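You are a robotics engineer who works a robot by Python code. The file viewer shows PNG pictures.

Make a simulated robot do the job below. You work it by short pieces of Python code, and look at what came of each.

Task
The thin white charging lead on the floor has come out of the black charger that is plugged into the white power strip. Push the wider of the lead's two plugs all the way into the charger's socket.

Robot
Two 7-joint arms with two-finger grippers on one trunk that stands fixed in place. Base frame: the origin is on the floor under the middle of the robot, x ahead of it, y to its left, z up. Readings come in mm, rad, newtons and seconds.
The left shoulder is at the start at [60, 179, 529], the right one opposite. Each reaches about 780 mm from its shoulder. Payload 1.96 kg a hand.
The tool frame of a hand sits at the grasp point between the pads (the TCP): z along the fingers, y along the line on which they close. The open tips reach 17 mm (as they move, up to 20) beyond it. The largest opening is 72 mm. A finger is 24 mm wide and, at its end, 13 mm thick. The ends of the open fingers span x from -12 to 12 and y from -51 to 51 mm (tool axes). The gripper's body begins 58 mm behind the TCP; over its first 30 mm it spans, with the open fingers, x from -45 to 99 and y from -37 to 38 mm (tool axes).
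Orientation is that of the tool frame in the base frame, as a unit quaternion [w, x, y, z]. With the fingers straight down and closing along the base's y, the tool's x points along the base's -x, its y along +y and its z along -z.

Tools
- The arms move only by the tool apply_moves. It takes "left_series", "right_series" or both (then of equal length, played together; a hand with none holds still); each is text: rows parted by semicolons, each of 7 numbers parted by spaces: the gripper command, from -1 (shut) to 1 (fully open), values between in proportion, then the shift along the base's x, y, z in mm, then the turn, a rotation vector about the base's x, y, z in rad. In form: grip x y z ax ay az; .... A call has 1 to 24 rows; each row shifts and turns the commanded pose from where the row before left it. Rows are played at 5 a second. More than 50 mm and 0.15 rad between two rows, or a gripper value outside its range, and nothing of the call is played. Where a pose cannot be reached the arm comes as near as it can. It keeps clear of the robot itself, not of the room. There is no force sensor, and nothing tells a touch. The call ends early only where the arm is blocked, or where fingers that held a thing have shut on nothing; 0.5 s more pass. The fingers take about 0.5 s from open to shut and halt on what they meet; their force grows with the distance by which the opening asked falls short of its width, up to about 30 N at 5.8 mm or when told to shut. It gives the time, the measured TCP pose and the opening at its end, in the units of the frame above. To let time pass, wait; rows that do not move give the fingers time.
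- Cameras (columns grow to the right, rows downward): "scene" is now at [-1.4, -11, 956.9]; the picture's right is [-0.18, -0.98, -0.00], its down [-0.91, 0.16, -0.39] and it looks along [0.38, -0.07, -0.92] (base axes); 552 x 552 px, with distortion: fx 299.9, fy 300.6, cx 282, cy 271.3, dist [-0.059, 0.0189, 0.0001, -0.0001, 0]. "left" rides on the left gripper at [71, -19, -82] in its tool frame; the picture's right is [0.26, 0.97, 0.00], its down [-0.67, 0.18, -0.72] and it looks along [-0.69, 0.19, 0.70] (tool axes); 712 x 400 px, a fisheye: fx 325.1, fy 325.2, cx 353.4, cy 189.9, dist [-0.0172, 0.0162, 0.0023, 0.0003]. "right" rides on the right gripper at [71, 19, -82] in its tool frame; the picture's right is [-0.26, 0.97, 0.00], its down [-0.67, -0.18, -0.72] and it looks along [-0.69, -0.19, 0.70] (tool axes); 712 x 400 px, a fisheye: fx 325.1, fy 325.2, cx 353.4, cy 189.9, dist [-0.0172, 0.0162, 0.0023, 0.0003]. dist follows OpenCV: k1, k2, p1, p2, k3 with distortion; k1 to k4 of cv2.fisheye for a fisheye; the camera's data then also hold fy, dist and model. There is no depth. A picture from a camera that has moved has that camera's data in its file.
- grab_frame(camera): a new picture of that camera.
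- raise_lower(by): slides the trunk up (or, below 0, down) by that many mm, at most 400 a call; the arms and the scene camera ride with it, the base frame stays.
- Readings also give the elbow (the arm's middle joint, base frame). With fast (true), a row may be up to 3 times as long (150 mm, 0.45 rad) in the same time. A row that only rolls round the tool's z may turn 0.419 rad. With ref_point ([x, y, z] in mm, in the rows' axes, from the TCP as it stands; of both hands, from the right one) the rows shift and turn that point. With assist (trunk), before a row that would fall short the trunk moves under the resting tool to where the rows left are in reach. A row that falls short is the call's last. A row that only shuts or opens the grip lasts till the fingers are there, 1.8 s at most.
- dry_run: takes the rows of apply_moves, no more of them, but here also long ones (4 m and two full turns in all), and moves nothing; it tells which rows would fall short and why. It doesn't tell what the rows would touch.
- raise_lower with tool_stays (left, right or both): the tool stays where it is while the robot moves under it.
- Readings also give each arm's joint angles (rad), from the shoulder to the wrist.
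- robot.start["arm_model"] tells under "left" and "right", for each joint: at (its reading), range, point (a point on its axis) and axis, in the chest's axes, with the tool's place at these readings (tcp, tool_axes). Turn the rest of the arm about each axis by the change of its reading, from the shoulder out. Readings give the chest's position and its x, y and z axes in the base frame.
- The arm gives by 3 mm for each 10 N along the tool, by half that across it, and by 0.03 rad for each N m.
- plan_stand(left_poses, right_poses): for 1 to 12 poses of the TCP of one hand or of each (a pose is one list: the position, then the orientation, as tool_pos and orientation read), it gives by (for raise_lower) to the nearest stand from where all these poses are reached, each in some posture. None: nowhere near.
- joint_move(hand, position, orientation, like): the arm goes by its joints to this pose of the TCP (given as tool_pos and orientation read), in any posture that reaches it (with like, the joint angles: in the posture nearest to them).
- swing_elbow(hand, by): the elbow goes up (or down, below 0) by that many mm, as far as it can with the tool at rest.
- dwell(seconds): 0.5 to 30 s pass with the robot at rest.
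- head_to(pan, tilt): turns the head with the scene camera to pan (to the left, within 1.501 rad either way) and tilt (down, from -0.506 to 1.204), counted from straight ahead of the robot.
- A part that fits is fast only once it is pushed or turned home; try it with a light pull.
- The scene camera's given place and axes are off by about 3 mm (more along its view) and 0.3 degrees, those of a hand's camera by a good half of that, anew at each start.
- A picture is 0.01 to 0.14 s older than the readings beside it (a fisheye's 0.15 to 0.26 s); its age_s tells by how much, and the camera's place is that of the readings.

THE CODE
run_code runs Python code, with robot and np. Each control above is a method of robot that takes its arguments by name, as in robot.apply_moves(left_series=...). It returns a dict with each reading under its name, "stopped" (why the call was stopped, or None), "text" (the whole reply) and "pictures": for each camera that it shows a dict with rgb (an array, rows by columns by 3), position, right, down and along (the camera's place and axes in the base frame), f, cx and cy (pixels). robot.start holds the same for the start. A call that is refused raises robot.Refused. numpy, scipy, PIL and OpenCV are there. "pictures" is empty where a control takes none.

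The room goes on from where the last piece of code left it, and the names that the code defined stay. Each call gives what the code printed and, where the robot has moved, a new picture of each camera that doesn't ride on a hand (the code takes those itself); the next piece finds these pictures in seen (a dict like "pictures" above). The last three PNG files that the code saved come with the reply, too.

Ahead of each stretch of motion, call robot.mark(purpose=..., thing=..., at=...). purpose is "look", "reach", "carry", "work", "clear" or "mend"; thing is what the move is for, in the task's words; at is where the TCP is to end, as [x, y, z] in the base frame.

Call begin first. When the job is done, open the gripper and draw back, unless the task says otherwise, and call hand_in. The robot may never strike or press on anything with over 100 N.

Request:
begin()

```text
The code runs in /workdir/runs/start0.
time: 0.0
left_tool_pos: [397.5, 57.3, 291.2]
left_orientation: [-0.001, 0.0, 1.0, 0.0]
left_width: 71.9
left_joint angles: [-0.37, 0.574, -0.026, 2.059, 0.028, 0.508, 0.323]
left_elbow: [223.1, 112.9, 738.0]
right_tool_pos: [377.3, -322.3, 307.8]
right_orientation: [-0.001, 0.0, 1.0, 0.002]
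right_width: 71.8
right_joint angles: [0.539, 0.503, 0.124, 2.115, -0.117, 0.531, -0.33]
right_elbow: [201.2, -259.6, 751.0]
trunk travel left (down, up): [-74.0, 916.0]
chest position: [1.0, -0.8, 529.3]
chest axes: [[1.0, -0.0002, -0.0017], [0.0002, 1.0, 0.0008], [0.0017, -0.0008, 1.0]]
head pan, tilt: [-0.176, 1.173]
at 0 s; pictures: scene
```

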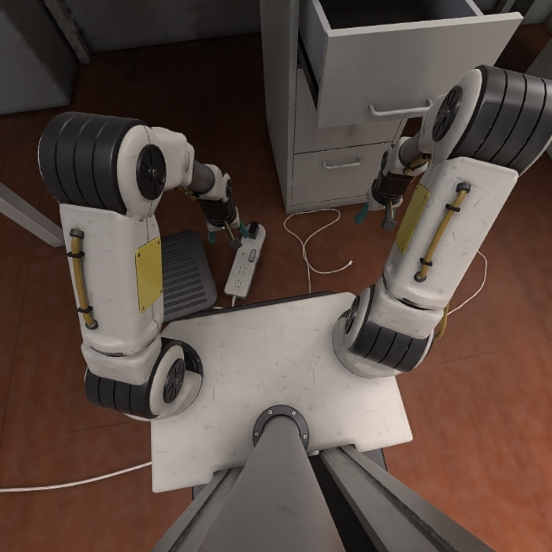

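```python
import cv2
from PIL import Image
print(robot.start.keys())
print(robot.start['arm_model'])
P={}
for c in ['scene','left','right']:
    r=robot.grab_frame(camera=c)
    p=r['pictures'][c]; P[c]=p
    print(c,{k:v for k,v in p.items() if k!='rgb'})
Image.fromarray(P['scene']['rgb']).crop((180,170,400,330)).resize((1320,960),Image.LANCZOS).save('s.png')
for c in ['left','right']:
    Image.fromarray(P[c]['rgb']).resize((1424,800),Image.LANCZOS).save(c+'.png')
```

```text
dict_keys(['stopped', 'text', 'time', 'left_tool_pos', 'left_orientation', 'left_width', 'left_joint angles', 'left_elbow', 'right_tool_pos', 'right_orientation', 'right_width', 'right_joint angles', 'right_elbow', 'trunk travel left (down, up)', 'chest position', 'chest axes', 'head pan, tilt', 'pictures', 'arm_model'])
{'left': {'at': [-0.36931, 0.57439, -0.02618, 2.05896, 0.0288, 0.50772, 0.32219], 'range': [[-2.25147, 2.25147], [-0.31416, 2.70526], [-2.56563, 2.56563], [0.03491, 2.56563], [-2.86234, 2.86234], [-2.00713, 0.95993], [-3.00197, 3.00197]], 'point': [[59.3, 178.9, -99.7], [59.1, 179.0, 0.3], [100.0, 163.2, 68.4], [222.9, 116.6, 208.5], [297.6, 90.6, 138.0], [396.2, 57.7, -47.8], [396.4, 57.6, -117.8]], 'axis': [[-0.0017, 0.0008, 1.0], [0.3609, 0.9326, -0.0002], [-0.5054, 0.1954, -0.8405], [0.3403, 0.9402, 0.014], [-0.4633, 0.1547, 0.8726], [0.3166, 0.9485, 0.0], [-0.0024, 0.0008, 1.0]], 'slides': [False, False, False, False, False, False, False], 'tcp': [396.7, 57.5, -235.8], 'tool_axes': [[-1.0, 0.0001, -0.0024], [0.0001, 1.0, -0.0008], [0.0024, -0.0008, -1.0]]}, 'right': {'at': [0.54, 0.50196, 0.12357, 2.11447, -0.11676, 0.53058, -0.33057], 'range': [[-2.25147, 2.25147], [-0.31416, 2.70526], [-2.56563, 2.56563], [0.03491, 2.56563], [-2.86234, 2.86234], [-2.00713, 0.95993], [-3.00197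, 3.00197]], 'point': [[59.3, -178.2, -99.4], [59.1, -178.1, 0.6], [92.4, -198.1, 71.7], [198.1, -256.5, 221.1], [272.9, -286.5, 152.2], [375.3, -321.6, -31.1], [375.4, -321.6, -101.1]], 'axis': [[0.0017, -0.0008, -1.0], [0.5142, 0.8577, 0.0002], [0.4112, -0.2467, 0.8775], [0.4174, 0.9068, 0.0593], [0.4807, -0.165, -0.8612], [0.3247, 0.9458, 0.0001], [0.0025, -0.0008, -1.0]], 'slides': [False, False, False, False, False, False, False], 'tcp': [375.7, -321.7, -219.1], 'tool_axes': [[-1.0, 0.0002, -0.0025], [0.0002, 1.0, -0.0008], [0.0025, -0.0008, -1.0]]}}
scene {'position': array([ -1.4, -11. , 956.9]), 'right': array([-1.761e-01, -9.844e-01, -5.000e-04]), 'down': array([-0.9082,  0.1627, -0.3856]), 'along': array([ 0.3796, -0.0674, -0.9227]), 'f': 299.9, 'cx': 282.0, 'cy': 271.3, 'fy': 300.6, 'dist': array([-0.059 ,  0.0189,  0.0001, -0.0001,  0.    ]), 'model': 'radial', 'age_s': 0.1}
left {'position': array([327.6,  38. , 374.2]), 'right': array([-2.628e-01,  9.648e-01,  1.000e-04]), 'down': array([0.675 , 0.1838, 0.7145]), 'along': array([ 0.6894,  0.1879, -0.6996]), 'f': 325.1, 'cx': 353.4, 'cy': 189.9, 'fy': 325.2, 'dist': array([-0.0172,  0.0162,  0.0023,  0.0003]), 'model': 'fisheye', 'age_s': 0.17}
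right {'position': array([ 306.6, -303.6,  389.8]), 'right': array([0.2614, 0.9653, 0.0013]), 'down': array([ 0.6756, -0.1839,  0.714 ]), 'along': array([ 0.6894, -0.1858, -0.7001]), 'f': 325.1, 'cx': 353.4, 'cy': 189.9, 'fy': 325.2, 'dist': array([-0.0172,  0.0162,  0.0023,  0.0003]), 'model': 'fisheye', 'age_s': 0.23}
at 0 s; pictures: s.png, left.png, right.png
```

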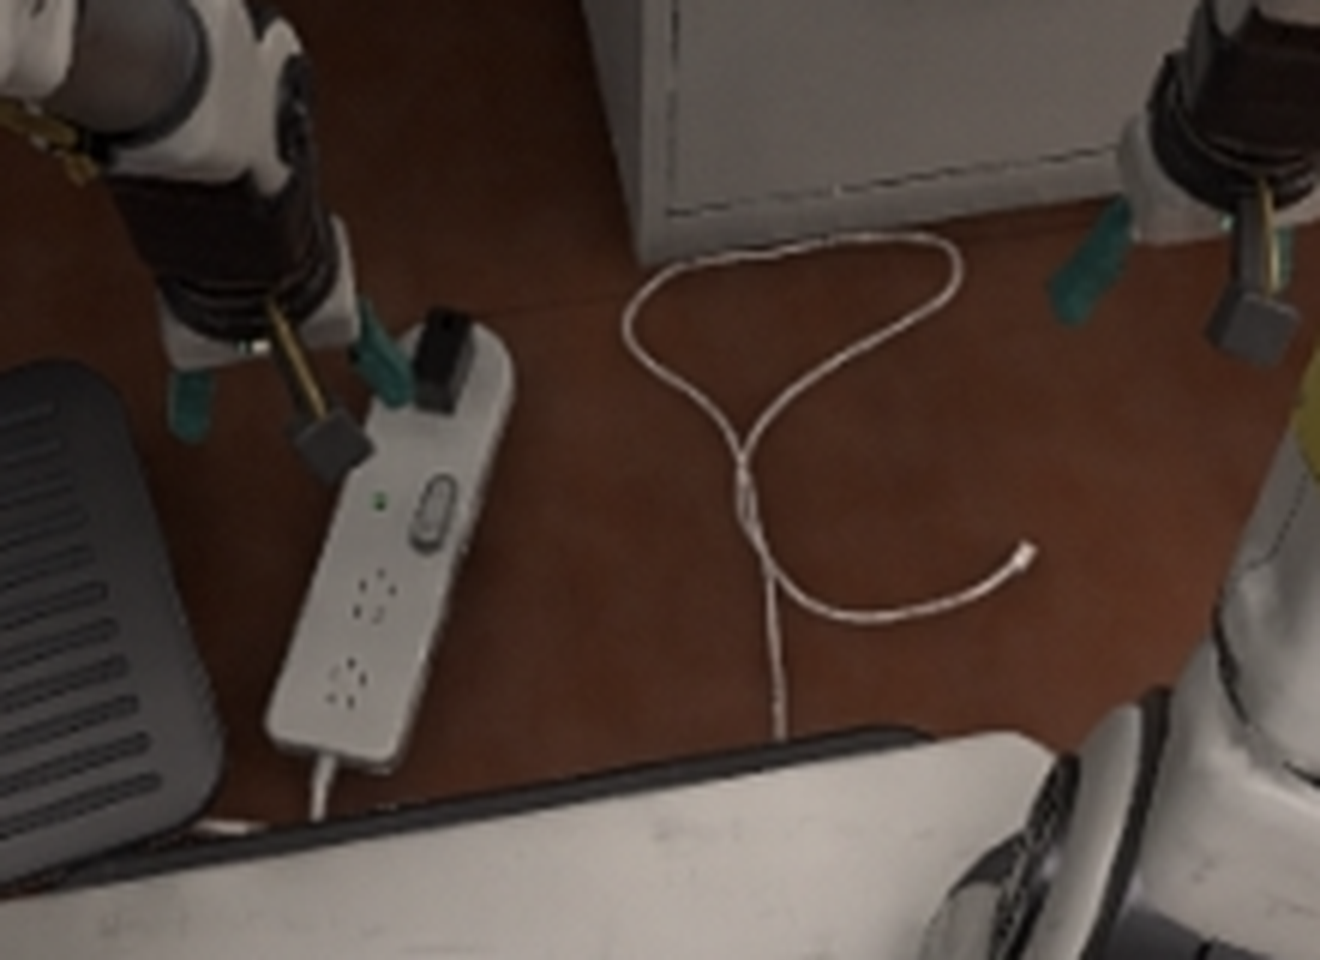

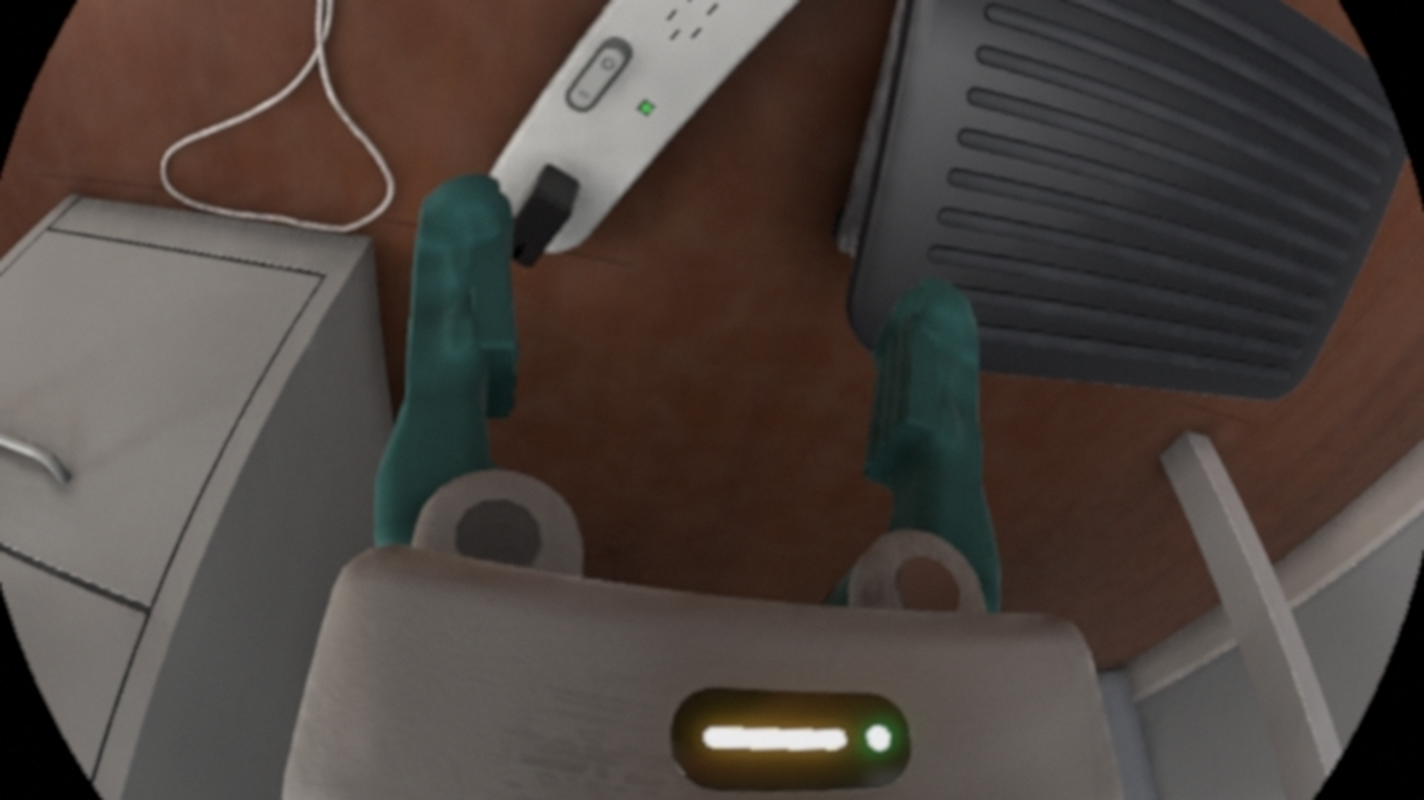

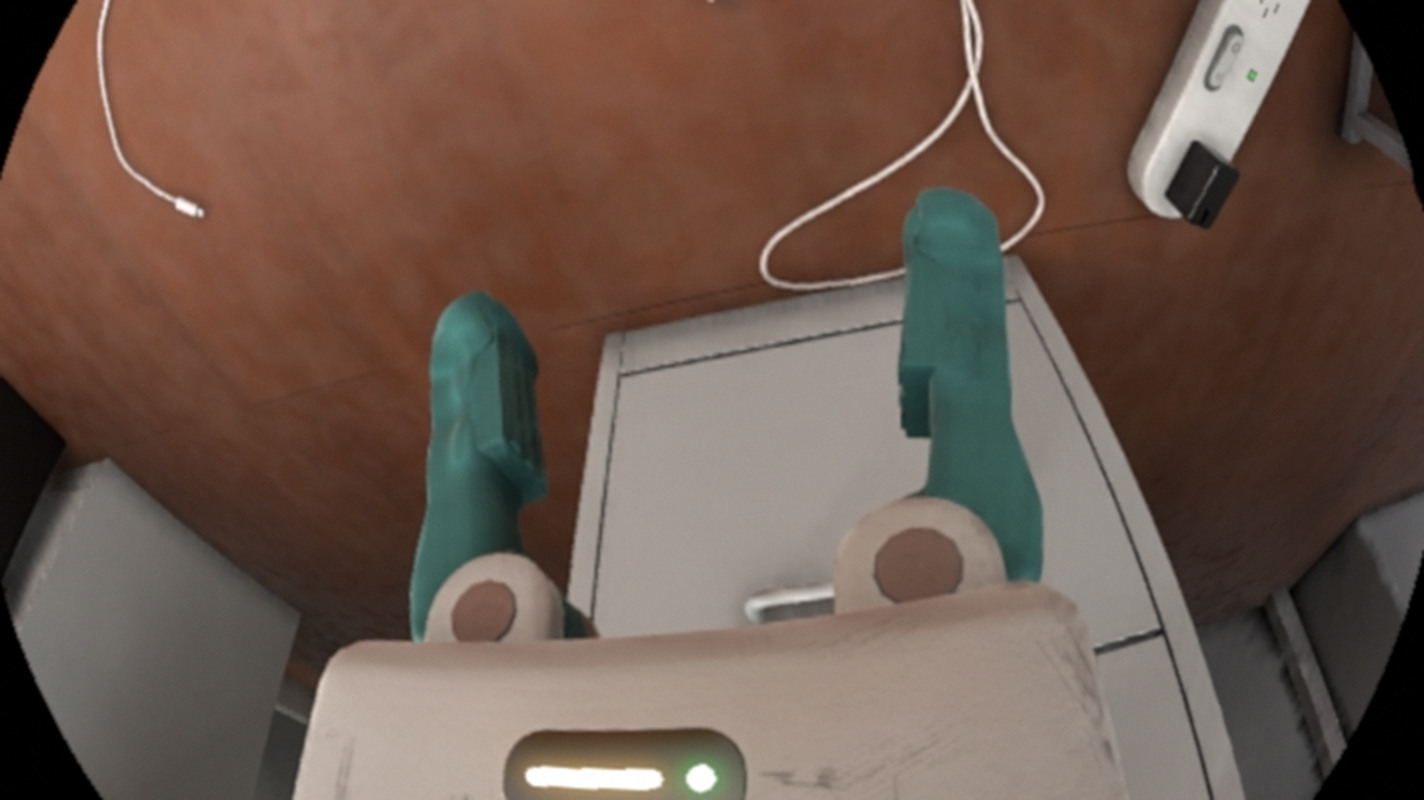

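```python
from scipy.spatial.transform import Rotation as Rot
def K(p): return np.array([[p['f'],0,p['cx']],[0,p['fy'],p['cy']],[0,0,1.]])
def Rc(p):
    M=np.array([p['right'],p['down'],p['along']]).T
    u,s,vt=np.linalg.svd(M); return u@vt
def ray(p,uv):
    uv=np.array(uv,float).reshape(-1,1,2)
    if p['model']=='fisheye': n=cv2.fisheye.undistortPoints(uv,K(p),np.array(p['dist'],float))
    else: n=cv2.undistortPoints(uv,K(p),np.array(p['dist'],float))
    n=n.reshape(-1,2); d=np.c_[n,np.ones(len(n))]@Rc(p).T
    d/=np.linalg.norm(d,axis=1)[:,None]
    return d[0] if len(d)==1 else d
def onz(p,uv,z):
    d=ray(p,uv); o=np.array(p['position']); return o+d*(z-o[2])/d[2]
def proj(p,X):
    X=np.array(X,float).reshape(-1,3); c=(X-np.array(p['position']))@Rc(p)
    if p['model']=='fisheye':
        r=np.hypot(c[:,0],c[:,1]); th=np.arctan2(r,c[:,2]); k=p['dist']
        td=th*(1+k[0]*th**2+k[1]*th**4+k[2]*th**6+k[3]*th**8)
        s=td/np.maximum(r,1e-9)
        uv=np.c_[p['f']*c[:,0]*s+p['cx'],p['fy']*c[:,1]*s+p['cy']]
    else:
        uv=cv2.projectPoints(c,np.zeros(3),np.zeros(3),K(p),np.array(p['dist'],float))[0].reshape(-1,2)
    return uv[0] if len(uv)==1 else uv
def tri(obs):
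    A=np.zeros((3,3));b=np.zeros(3)
    for p,uv in obs:
        d=ray(p,uv);M=np.eye(3)-np.outer(d,d);A+=M;b+=M@np.array(p['position'])
    X=np.linalg.solve(A,b)
    return X,[np.round(proj(p,X)-np.array(uv),1) for p,uv in obs]
def crop(p,cx,cy,w,h,s,name,gam=1.0,grid=10):
    im=p['rgb'] if isinstance(p,dict) else p
    x0=int(cx-w//2);y0=int(cy-h//2)
    I=Image.fromarray(im).crop((x0,y0,x0+w,y0+h)).resize((w*s,h*s),Image.BICUBIC)
    a=np.array(I).astype(float)/255
    a=(np.clip(a,0,1)**gam*255).astype(np.uint8).copy()
    if grid:
        for x in range((x0//grid+1)*grid,x0+w,grid):
            X=int((x-x0+.5)*s); cv2.line(a,(X,0),(X,8),(255,255,0),1); cv2.putText(a,str(x),(X-12,20),0,.4,(255,255,0),1)
        for y in range((y0//grid+1)*grid,y0+h,grid):
            Y=int((y-y0+.5)*s); cv2.line(a,(0,Y),(8,Y),(255,255,0),1); cv2.putText(a,str(y),(10,Y+4),0,.4,(255,255,0),1)
    if name: Image.fromarray(a).save(name)
    return a,(x0,y0,s)
np.set_printoptions(precision=3,suppress=True)
S=P['scene']
print('plugA',onz(S,(350.3,262),3), 'cable',onz(S,(343,268.5),2),onz(S,(325,272.7),2))
print('plugB',onz(P['right'],(94,103),3),onz(P['right'],(88,101),3),onz(P['right'],(102,106.5),3))
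print('charger',tri([(S,(254.3,223.5)),(P['left'],(260.5,125)),(P['right'],(603,107.5))]))
print('cab corners',onz(S,(286.5,214.5),0),onz(P['right'],(508,128),0),onz(P['right'],(304,167),0))
a,_=crop(S,350,262,40,40,16,None);b,_=crop(S,480,255,40,40,16,None)
Image.fromarray(np.hstack([a,b])).save('a.png')
a,_=crop(P['right'],600,92,70,70,10,None,.5);b,_=crop(P['left'],272,108,70,70,10,None,.5)
Image.fromarray(np.hstack([a,b])).save('b.png')
a,_=crop(P['right'],94,103,40,40,16,None,1);b,_=crop(S,254,230,40,40,16,None,.5)
Image.fromarray(np.hstack([a,b])).save('c.png')
```

```text
plugA [ 383.568 -322.429    3.   ] cable [ 364.489 -291.144    2.   ] [ 360.205 -225.81     2.   ]
plugB [ 375.045 -768.477    3.   ] [ 366.105 -778.875    3.   ] [ 387.97  -756.166    3.   ]
charger (array([557.555, -12.875,  65.702]), [array([-0.1,  0.1]), array([-0.6,  1.3]), array([-0.2, -0.8])])
cab corners [ 616.843 -138.302    0.   ] [ 620.862 -138.954    0.   ] [ 618.625 -470.095    0.   ]
at 0 s; pictures: a.png, b.png, c.png
```

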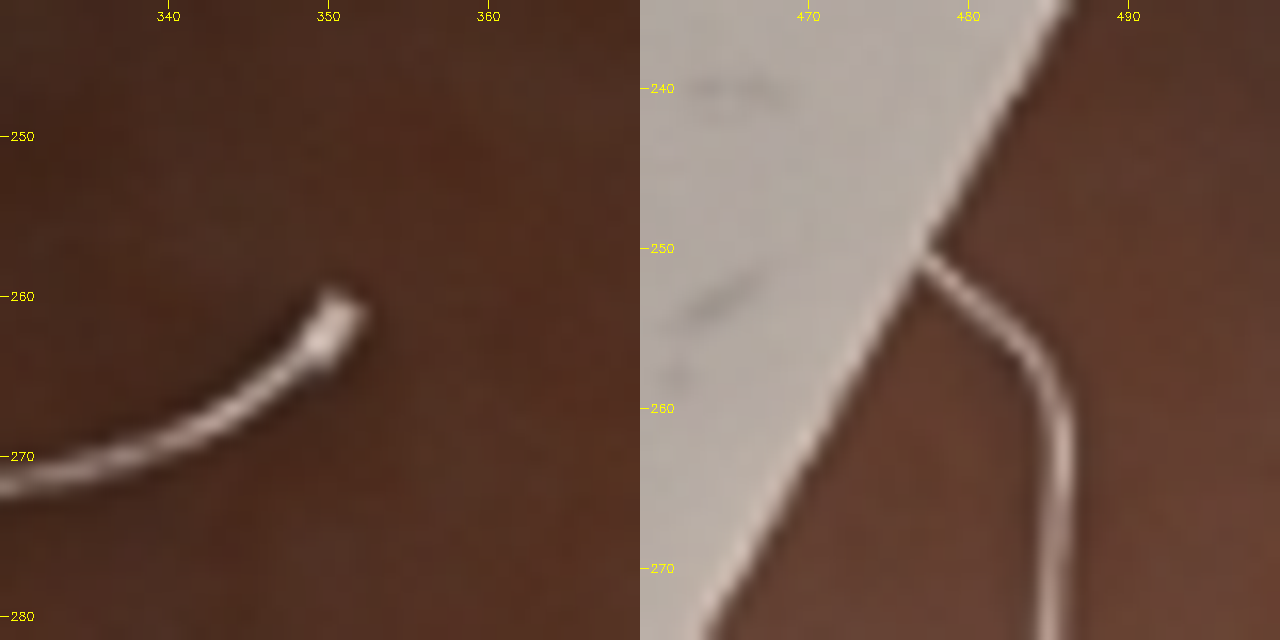

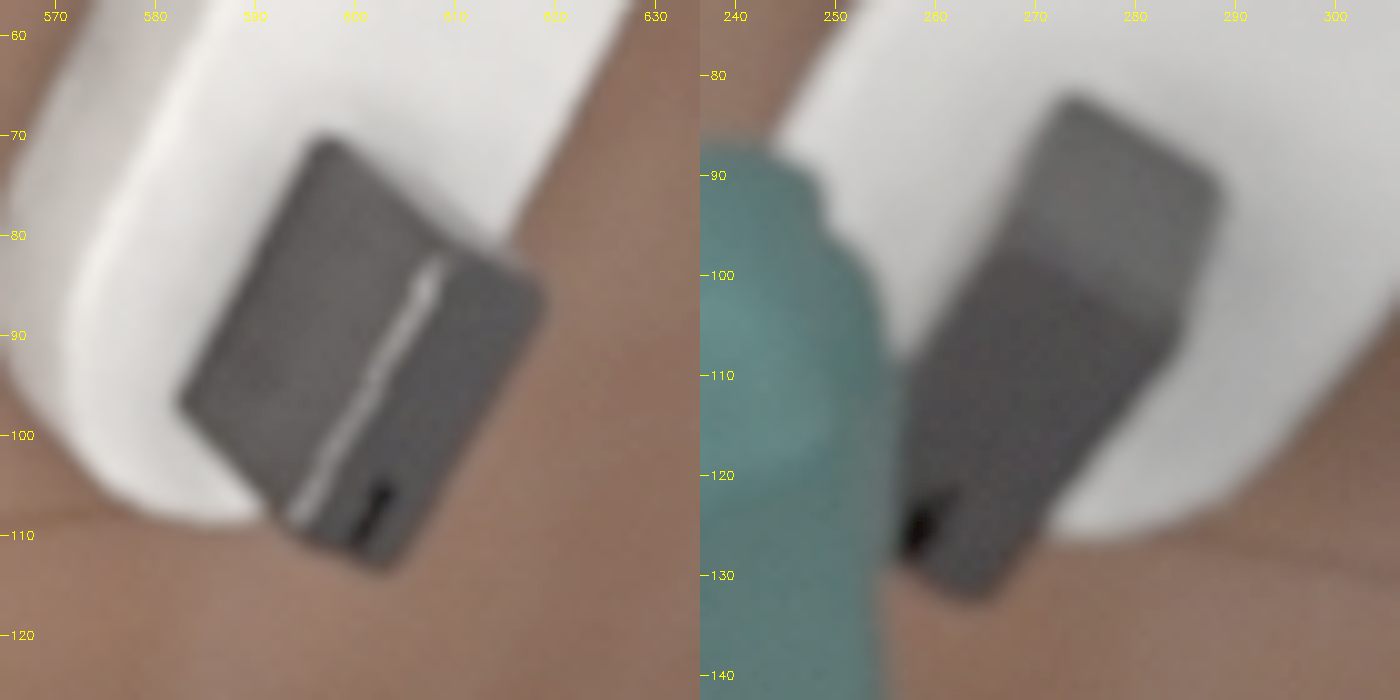

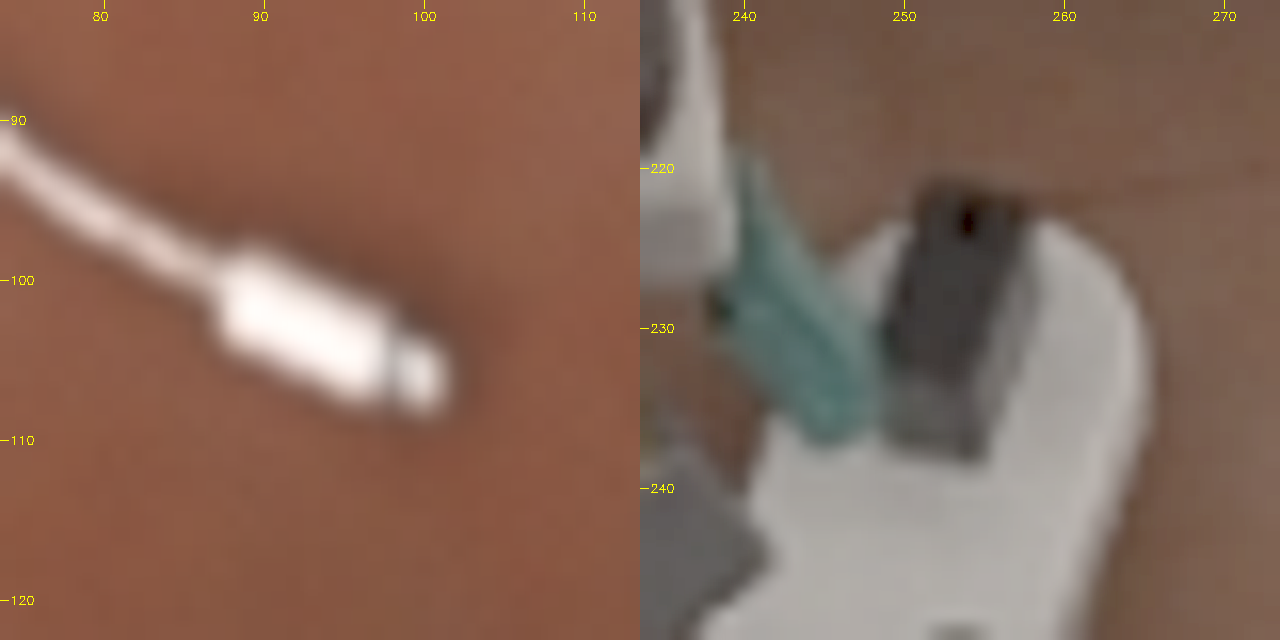

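```python
print(proj(P['right'],[383.5,-322.4,3]), onz(P['right'],(355.5,0),3))
def ortho(p,c,half,res,z,gam=1):
    n=int(2*half/res)
    xs=c[0]+half-(np.arange(n)+.5)*res; ys=c[1]+half-(np.arange(n)+.5)*res
    X,Y=np.meshgrid(xs,ys,indexing='ij')
    uv=proj(p,np.c_[X.ravel(),Y.ravel(),np.full(X.size,z)]).reshape(n,n,2).astype(np.float32)
    a=cv2.remap(p['rgb'],uv[...,0],uv[...,1],cv2.INTER_CUBIC)
    a=((a/255.)**gam*255).astype(np.uint8)
    for x in range(int(np.ceil((c[0]-half)/10))*10,int(c[0]+half),10):
        r=int((c[0]+half-x)/res); cv2.line(a,(0,r),(8,r),(255,255,0),1); cv2.putText(a,str(x),(10,r+4),0,.4,(255,255,0),1)
    for y in range(int(np.ceil((c[1]-half)/10))*10,int(c[1]+half),10):
        q=int((c[1]+half-y)/res); cv2.line(a,(q,0),(q,8),(255,255,0),1); cv2.putText(a,str(y),(q-16,20),0,.4,(255,255,0),1)
    return a
def avg(cam,n=6):
    L=[robot.grab_frame(camera=cam)['pictures'][cam] for i in range(n)]
    p=dict(L[-1]); p['rgb']=np.clip(np.mean([l['rgb'].astype(float) for l in L],0)+.5,0,255).astype(np.uint8); return p
S0=avg('scene');R0=avg('right');L0=avg('left')
Image.fromarray(np.hstack([ortho(S0,(385,-322),40,.125,3,.6),ortho(R0,(375,-768),40,.125,3,.8)])).save('a.png')
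Image.fromarray(np.hstack([ortho(R0,(385,-322),40,.125,3,.6),crop(R0,355,15,40,40,16,None)[0]])).save('b.png')
X,res=tri([(S0,(253.6,223.3)),(L0,(258.6,125.2)),(R0,(601.8,108))]);print(X,res)
Image.fromarray(np.hstack([ortho(R0,(540,-8),40,.125,X[2],.5),ortho(L0,(540,-8),40,.125,X[2],.5)])).save('c.png')
```

```text
[354.672  -2.306] [ 386.532 -322.228    3.   ]
[559.371 -13.158  64.384] [array([0.6, 0.1]), array([1.2, 1.6]), array([ 0.1, -0.7])]
at 0 s; pictures: a.png, b.png, c.png
```

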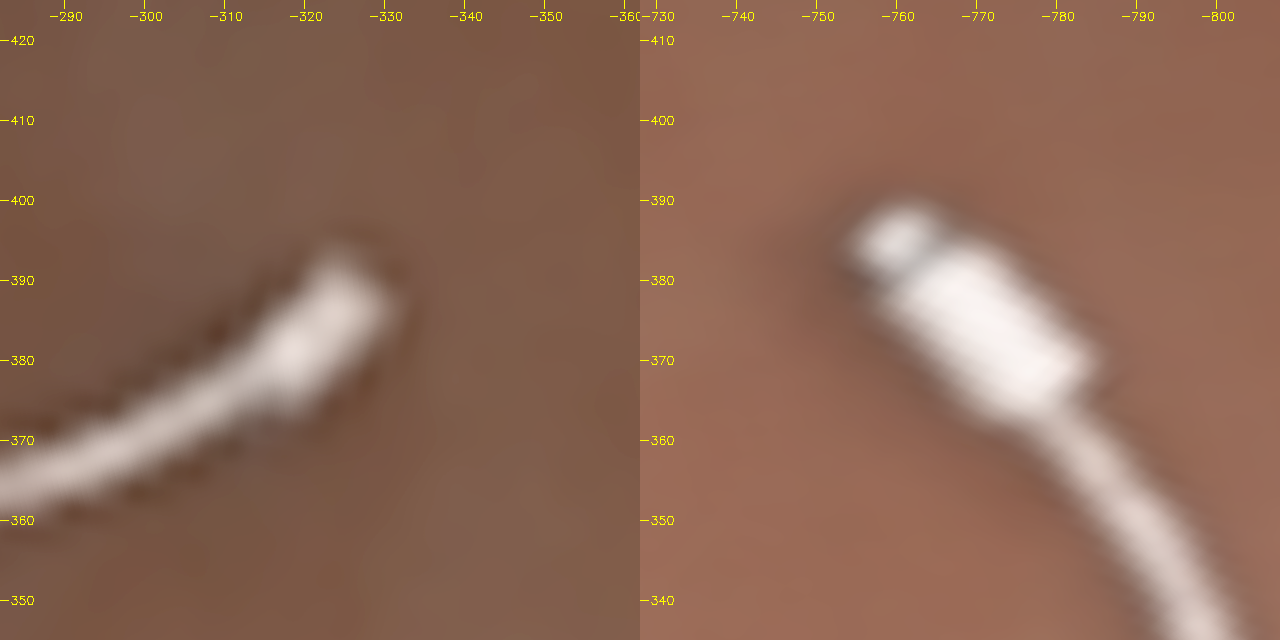

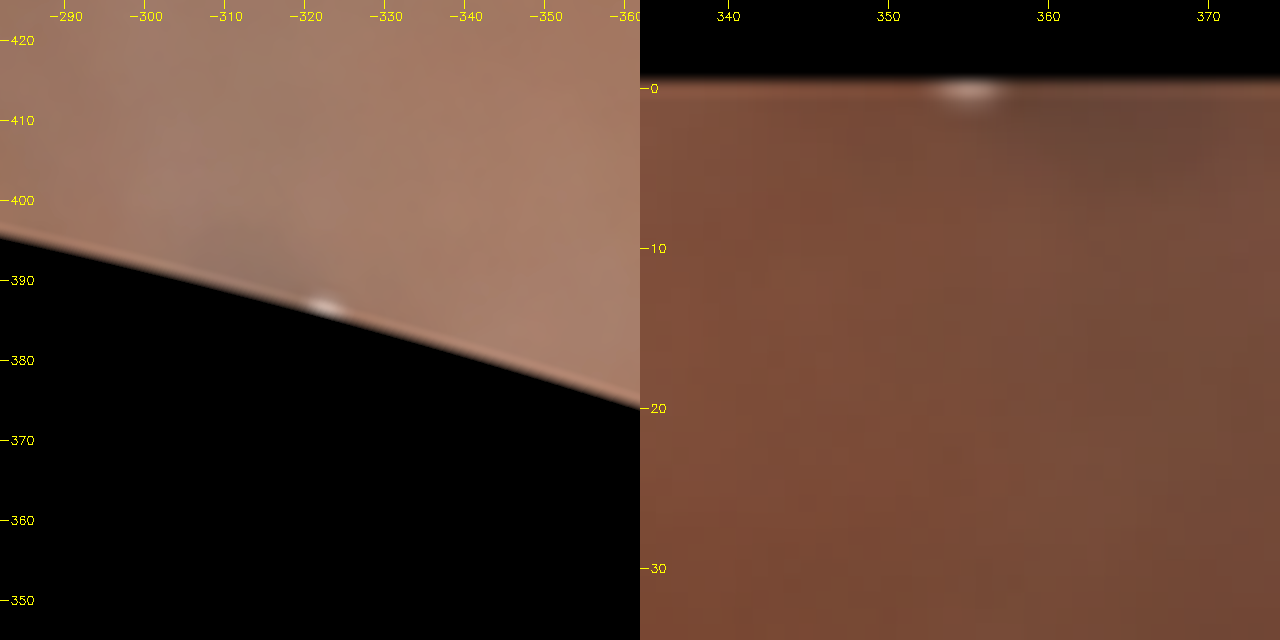

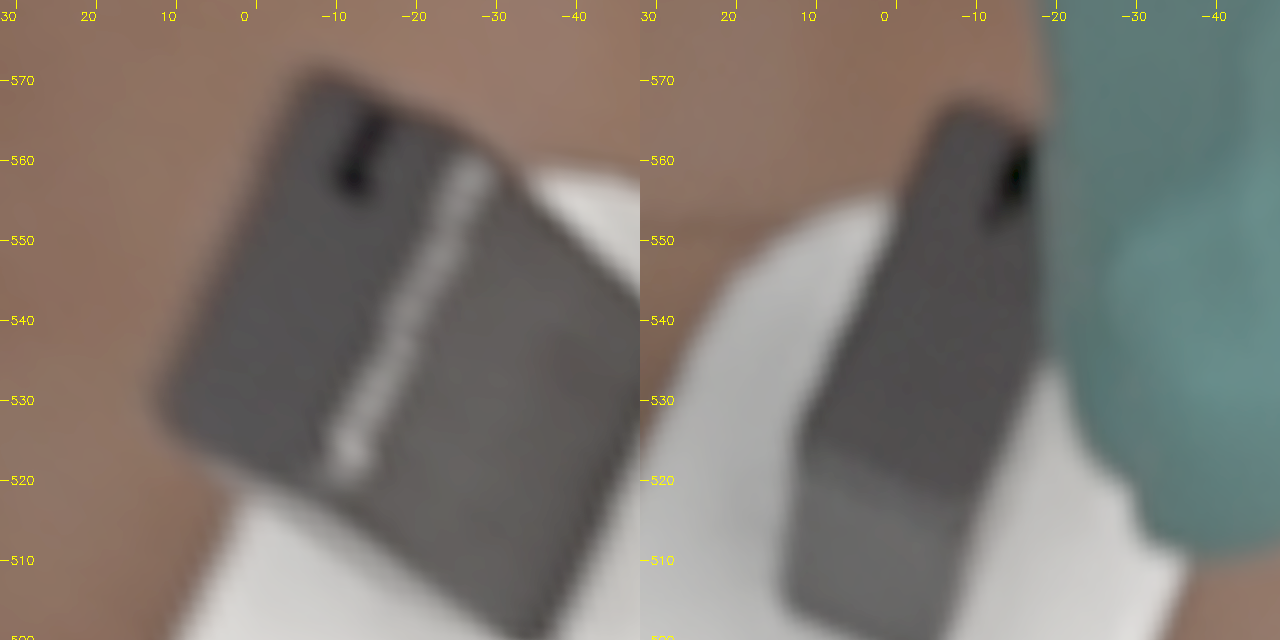

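```python
def q2R(q): return Rot.from_quat([q[1],q[2],q[3],q[0]]).as_matrix()
def R2q(R):
    q=Rot.from_matrix(R).as_quat(); return [q[3],q[0],q[1],q[2]]
def ori(head,tilt):
    # tool x has this heading; fingers lean toward the heading by tilt (deg)
    h=np.radians(head);t=np.radians(tilt)
    f=np.array([np.cos(h),np.sin(h),0]);u=np.array([0,0,1.])
    z=f*np.sin(t)-u*np.cos(t); x=f*np.cos(t)+u*np.sin(t)
    return np.c_[x,np.cross(z,x),z]
def pose(p,R): return [float(v) for v in list(p)+R2q(R)]
for name,p,R in [('A45',(378,-318,12),ori(-42,45)),('B0',(375,-768,18),ori(226,0)),('B45',(370,-773,12),ori(46,45)),('Bout',(370,-763,12),ori(118,-50)),('ins',(556,-20,95),ori(-112,-45))]:
    try: print(name,robot.plan_stand(right_poses=[pose(p,R)])['text'])
    except Exception as e: print(name,e)
def fmt(rows): return '; '.join(' '.join('%.4f'%v for v in r) for r in rows)
cur={'right':(np.array(robot.start['right_tool_pos'],float),q2R(robot.start['right_orientation'])),'left':(np.array(robot.start['left_tool_pos'],float),q2R(robot.start['left_orientation']))}
def line(p0,R0,p1,R1,g,n=None,step=40,rstep=.13):
    dp=np.array(p1,float)-p0; rv=Rot.from_matrix(R1@R0.T).as_rotvec()
    if n is None: n=int(max(1,np.ceil(np.linalg.norm(dp)/step),np.ceil(np.linalg.norm(rv)/rstep)))
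    return [[g,*(dp/n),*(rv/n)] for i in range(n)]
RP0=R0
rows=line(*cur['right'],(360,-300,90),ori(-42,45),0)
print(len(rows),robot.dry_run(right_series=fmt(rows))['text'])
Image.fromarray(((S0['rgb']/255.)**.7*255).astype(np.uint8)).resize((1380,1380),Image.LANCZOS).save('s.png')
```

```text
A45 by: 0.0
B0 by: None
B45 by: None
Bout by: None
ins by: 0.0
19 right hand would fall short: row 19 (row 19: the arm would meet the robot's body; short by 5.0 mm and 0.052 rad; no clear posture reaches the last pose from here; it does with the tool turned by [0.14, -0.122, 0.192] rad about the base axes; with assist the robot looks for a place from which the rows are in reach)
at 0 s; pictures: scene, s.png
```

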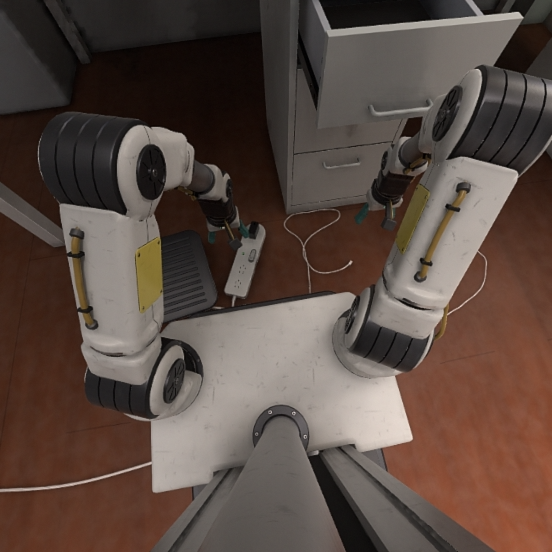

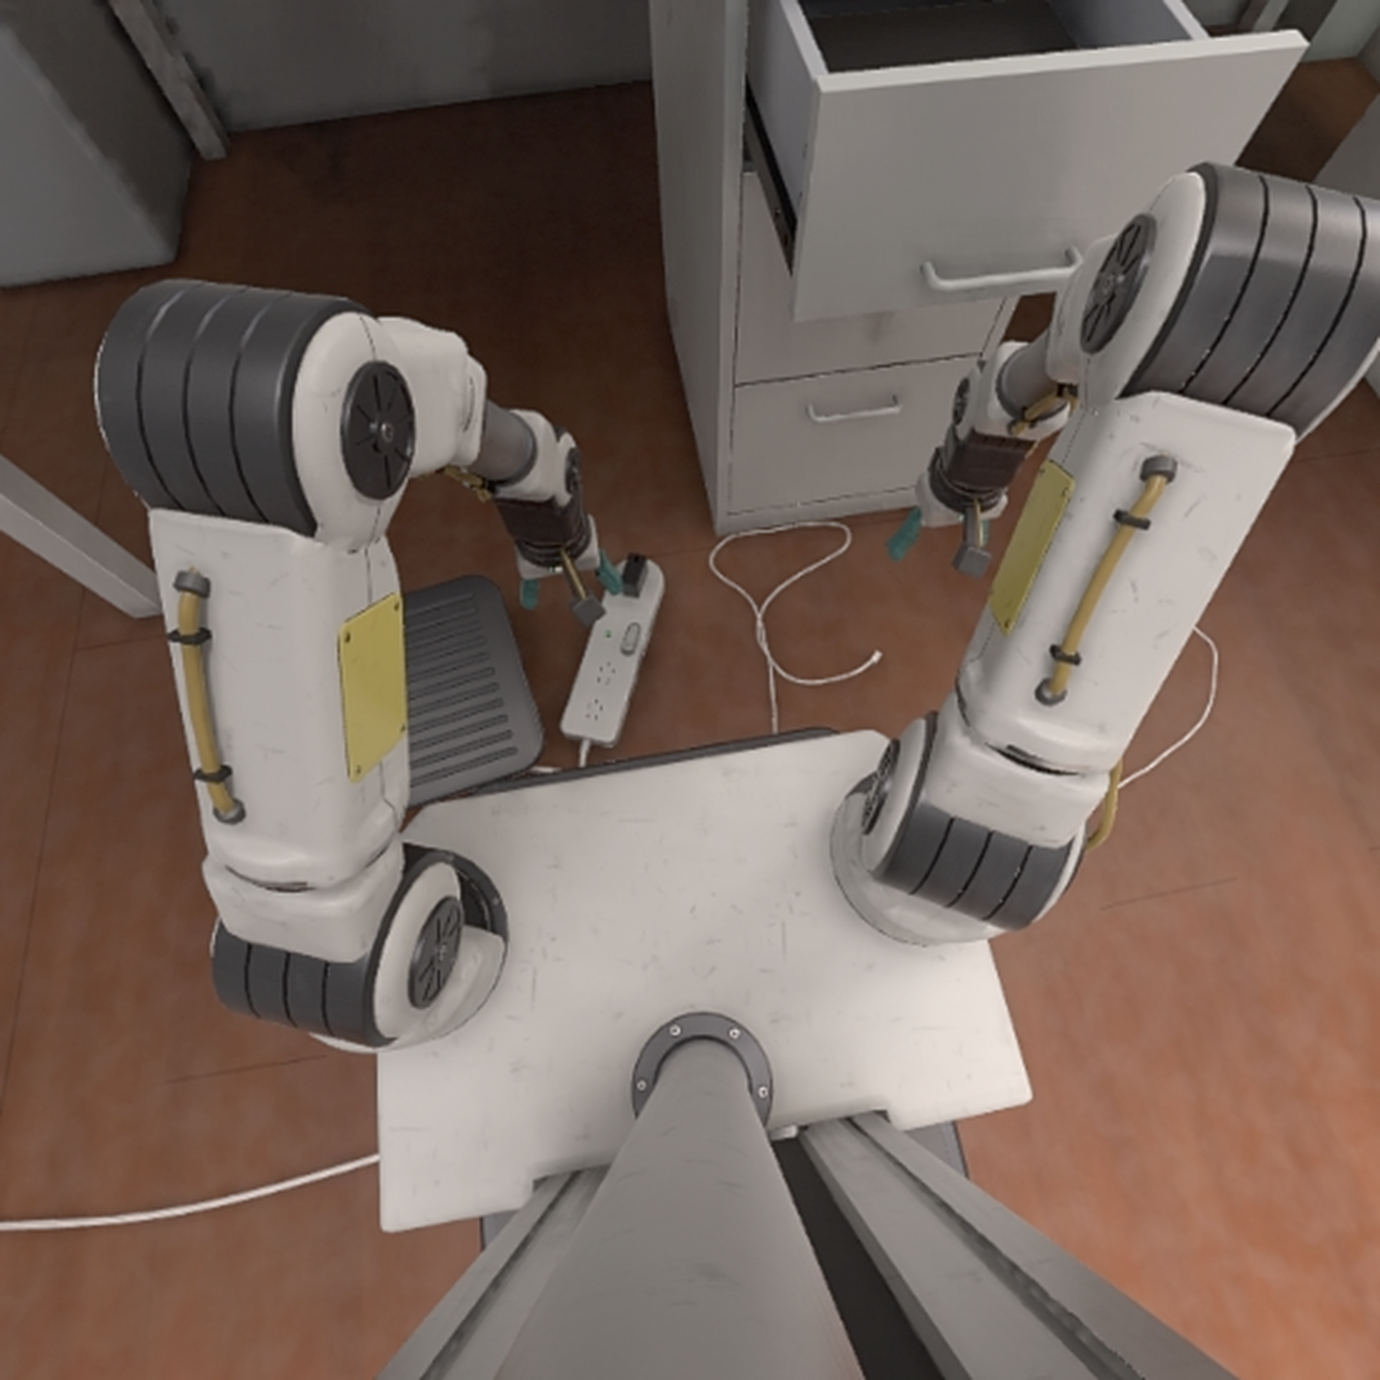

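```python
def ony(p,uv,y):
    d=ray(p,uv); o=np.array(p['position']); return o+d*(y-o[1])/d[1]
print('drawer',ony(S0,(317.5,128.5),-143),ony(S0,(327,33),-143))
print('base edge',[onz(S0,(300,295),z) for z in (100,150,200,250)],[onz(S0,(333,292),z) for z in (100,150,200,250)])
print('footrest',onz(S0,(217,295),40),onz(S0,(199,236),80))
print('strip',[onz(S0,u,28) for u in [(224.5,292),(245,297),(265.5,232),(257,223)]])
for tilt in (30,35,40,45,50):
  for hd in (-42,):
    R=ori(hd,tilt)
    pre=np.array([385,-324,70.])
    rows=line(*cur['right'],pre,R,0,step=45,rstep=.145)+line(pre,R,(376,-315,13),R,0)
    print(tilt,hd,len(rows),robot.dry_run(right_series=fmt(rows))['text'])
```

```text
drawer [ 396.668 -143.     588.249] [ 408.118 -143.     730.163]
base edge [array([ 265.979, -113.227,  100.   ]), array([ 250.378, -107.262,  150.   ]), array([ 234.776, -101.298,  200.   ]), array([219.175, -95.333, 250.   ])] [array([ 257.605, -213.124,  100.   ]), array([ 242.492, -201.33 ,  150.   ]), array([ 227.38 , -189.536,  200.   ]), array([ 212.267, -177.742,  250.   ])]
footrest [331.562 142.39   40.   ] [534.369 176.194  80.   ]
strip [array([341.886, 119.141,  28.   ]), array([313.186,  55.198,  28.   ]), array([539.862, -47.741,  28.   ]), array([582.08 , -23.307,  28.   ])]
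30 -42 19 every row is in reach
35 -42 19 every row is in reach
40 -42 19 every row is in reach
45 -42 20 every row is in reach
50 -42 20 every row is in reach
at 0 s; pictures: scene
```

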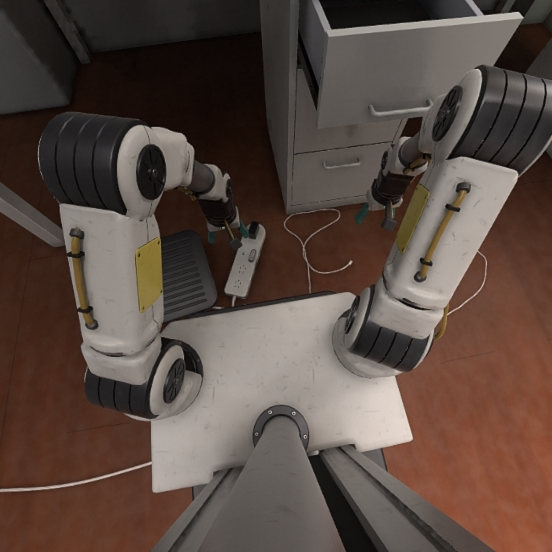

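```python
a,_=crop(S0,410,110,280,220,5,'a.png',.7,20)
for u in [(370,106),(430,101.5),(400,104),(400,112.5),(342,163),(324.5,163.5),(358.5,160.5)]:
    print(u,[ony(S0,u,y) for y in (-304.5,)])
def onx(p,uv,x):
    d=ray(p,uv); o=np.array(p['position']); return o+d*(x-o[0])/d[0]
for u in [(324.5,163.5),(358.5,160.5),(294,154),(391,141.5),(291.5,206),(297,70)]: print(u,onx(S0,u,618))
for x in (400,430,460,490):
    print(x,[onx(S0,u,x).round() for u in [(317.5,128.5),(328,35),(523,17.5),(370,106),(430,101.5)]])
print(proj(S0,[201.2,-259.6,751]),proj(S0,[223.1,112.9,738]))
```

```text
(370, 106) [array([ 539.844, -304.5  ,  500.212])]
(430, 101.5) [array([ 361.301, -304.5  ,  647.243])]
(400, 104) [array([ 434.001, -304.5  ,  586.751])]
(400, 112.5) [array([ 423.949, -304.5  ,  577.022])]
(342, 163) [array([ 606.76 , -304.5  ,  251.368])]
(324.5, 163.5) [array([ 749.387, -304.5  ,   95.873])]
(358.5, 160.5) [array([ 515.407, -304.5  ,  358.529])]
(324.5, 163.5) [ 618.    -253.138  246.552]
(358.5, 160.5) [ 618.    -362.764  239.745]
(294, 154) [ 618.    -156.27   302.899]
(391, 141.5) [ 618.    -447.669  303.046]
(291.5, 206) [ 618.    -156.285   48.544]
(297, 70) [ 618.    -154.068  546.635]
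400 [array([ 400., -144.,  585.]), array([ 400., -142.,  732.]), array([ 400., -415.,  731.]), array([ 400., -229.,  618.]), array([ 400., -336.,  614.])]
430 [array([ 430., -154.,  557.]), array([ 430., -152.,  715.]), array([ 430., -445.,  715.]), array([ 430., -245.,  593.]), array([ 430., -360.,  589.])]
460 [array([ 460., -164.,  530.]), array([ 460., -162.,  699.]), array([ 460., -475.,  698.]), array([ 460., -261.,  568.]), array([ 460., -384.,  563.])]
490 [array([ 490., -174.,  502.]), array([ 490., -171.,  682.]), array([ 490., -505.,  681.]), array([ 490., -277.,  542.]), array([ 490., -409.,  537.])]
[495.248 123.054] [112.44  166.708]
at 0 s; pictures: a.png
```

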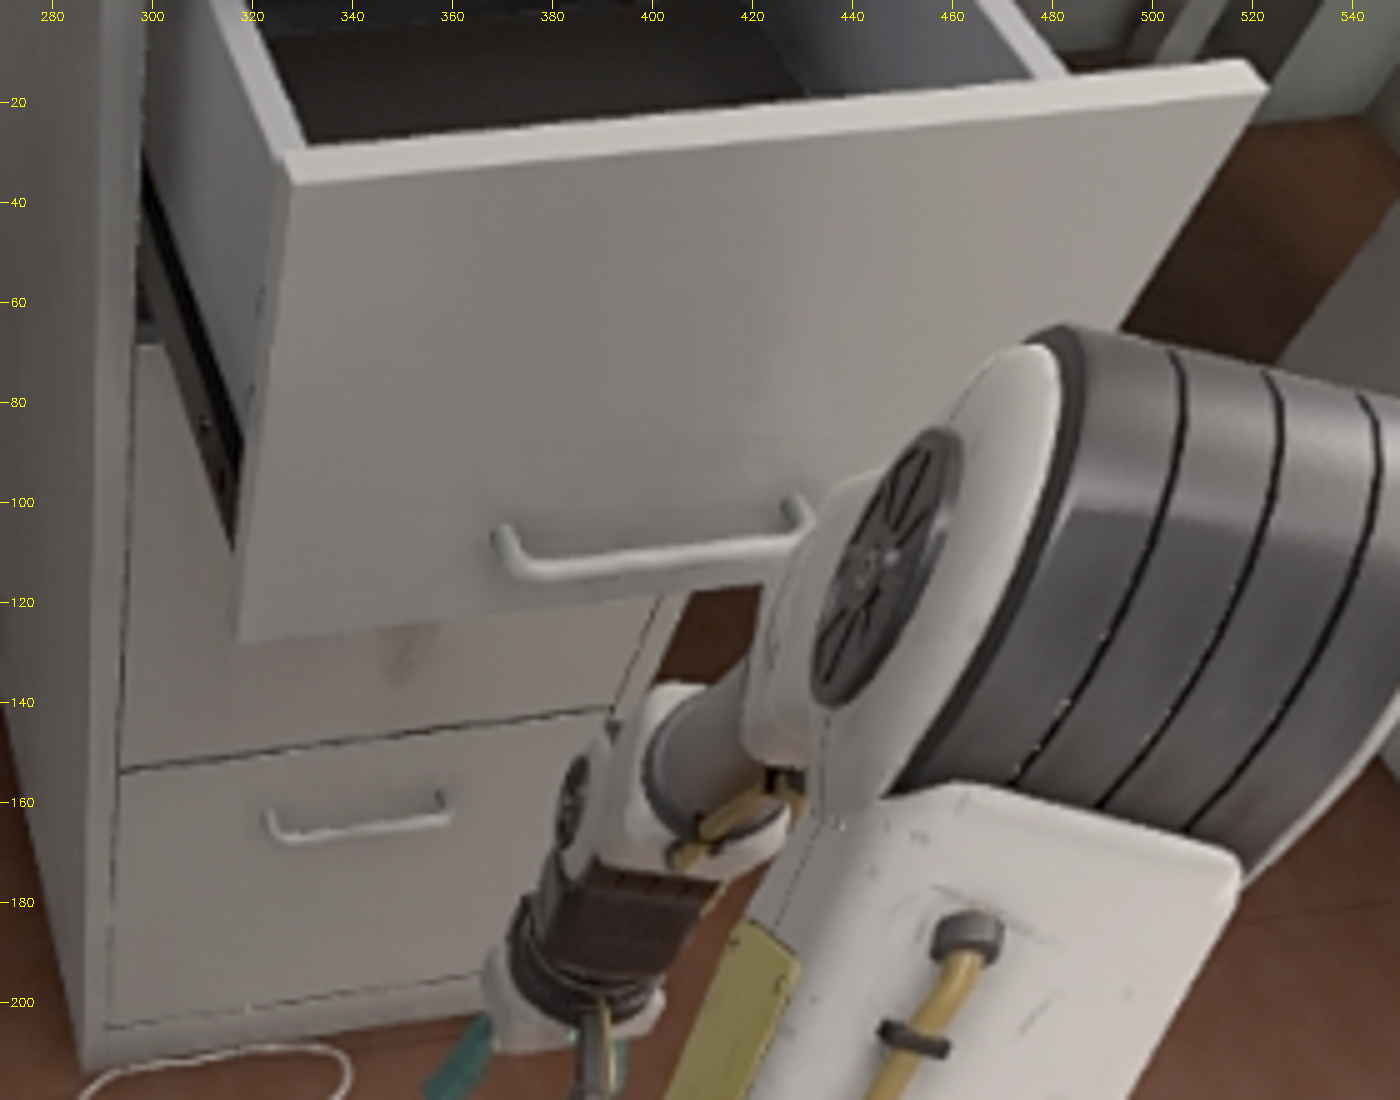

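```python
def upd(r):
    global last
    last=r
    for h in ('left','right'):
        cur[h]=(np.array(r[h+'_tool_pos'],float),q2R(r[h+'_orientation']))
    print('t',r['time'],'stopped',r['stopped'],'R',r['right_tool_pos'],r['right_orientation'],r['right_width'],r['right_joint angles'],r['right_elbow'],'chest',r['chest position'])
cmd={h:(cur[h][0].copy(),cur[h][1].copy()) for h in cur}
def acc(h,rows):
    p,R=cmd[h]
    for r in rows:
        p=p+np.array(r[1:4]); R=Rot.from_rotvec(r[4:7]).as_matrix()@R
    cmd[h]=(p,R)
def mv(rows=None,left=None,**k):
    a={}
    if rows is not None: a['right_series']=fmt(rows)
    if left is not None: a['left_series']=fmt(left)
    r=robot.apply_moves(**a,**k)
    if rows is not None: acc('right',rows)
    if left is not None: acc('left',left)
    upd(r); return r
def shot(cam,n=4):
    p=avg(cam,n); p['tool']={h:(cur[h][0].copy(),cur[h][1].copy()) for h in cur}; return p
rows=line(*cur['right'],(385,-324,70),ori(-42,45),0,n=19)[:11]
for i,r in enumerate(rows): r[0]=1-(i+1)/11*.8
robot.mark(purpose='reach',thing="the wider plug of the charging lead",at=[382,-323,170])
mv(rows)
R1=shot('right')
uv=proj(R1,(380,-321,3));print(uv)
Image.fromarray(R1['rgb']).resize((1424,800),Image.LANCZOS).save('right.png')
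Image.fromarray(np.hstack([ortho(R1,(380,-320),40,.125,3,.8),ortho(R1,(375,-768),40,.125,3,.8)])).save('a.png')
```

```text
t 3.6 stopped None R [379.3, -322.8, 171.5] [-0.096, -0.599, 0.756, -0.246] 42.7 [-0.579, 1.26, -0.682, 2.089, -0.798, -0.152, -0.216] [295.5, -49.8, 585.6] chest [1.1, -0.5, 529.3]
[429.517 108.178]
at 4 s; pictures: scene, right.png, a.png
```

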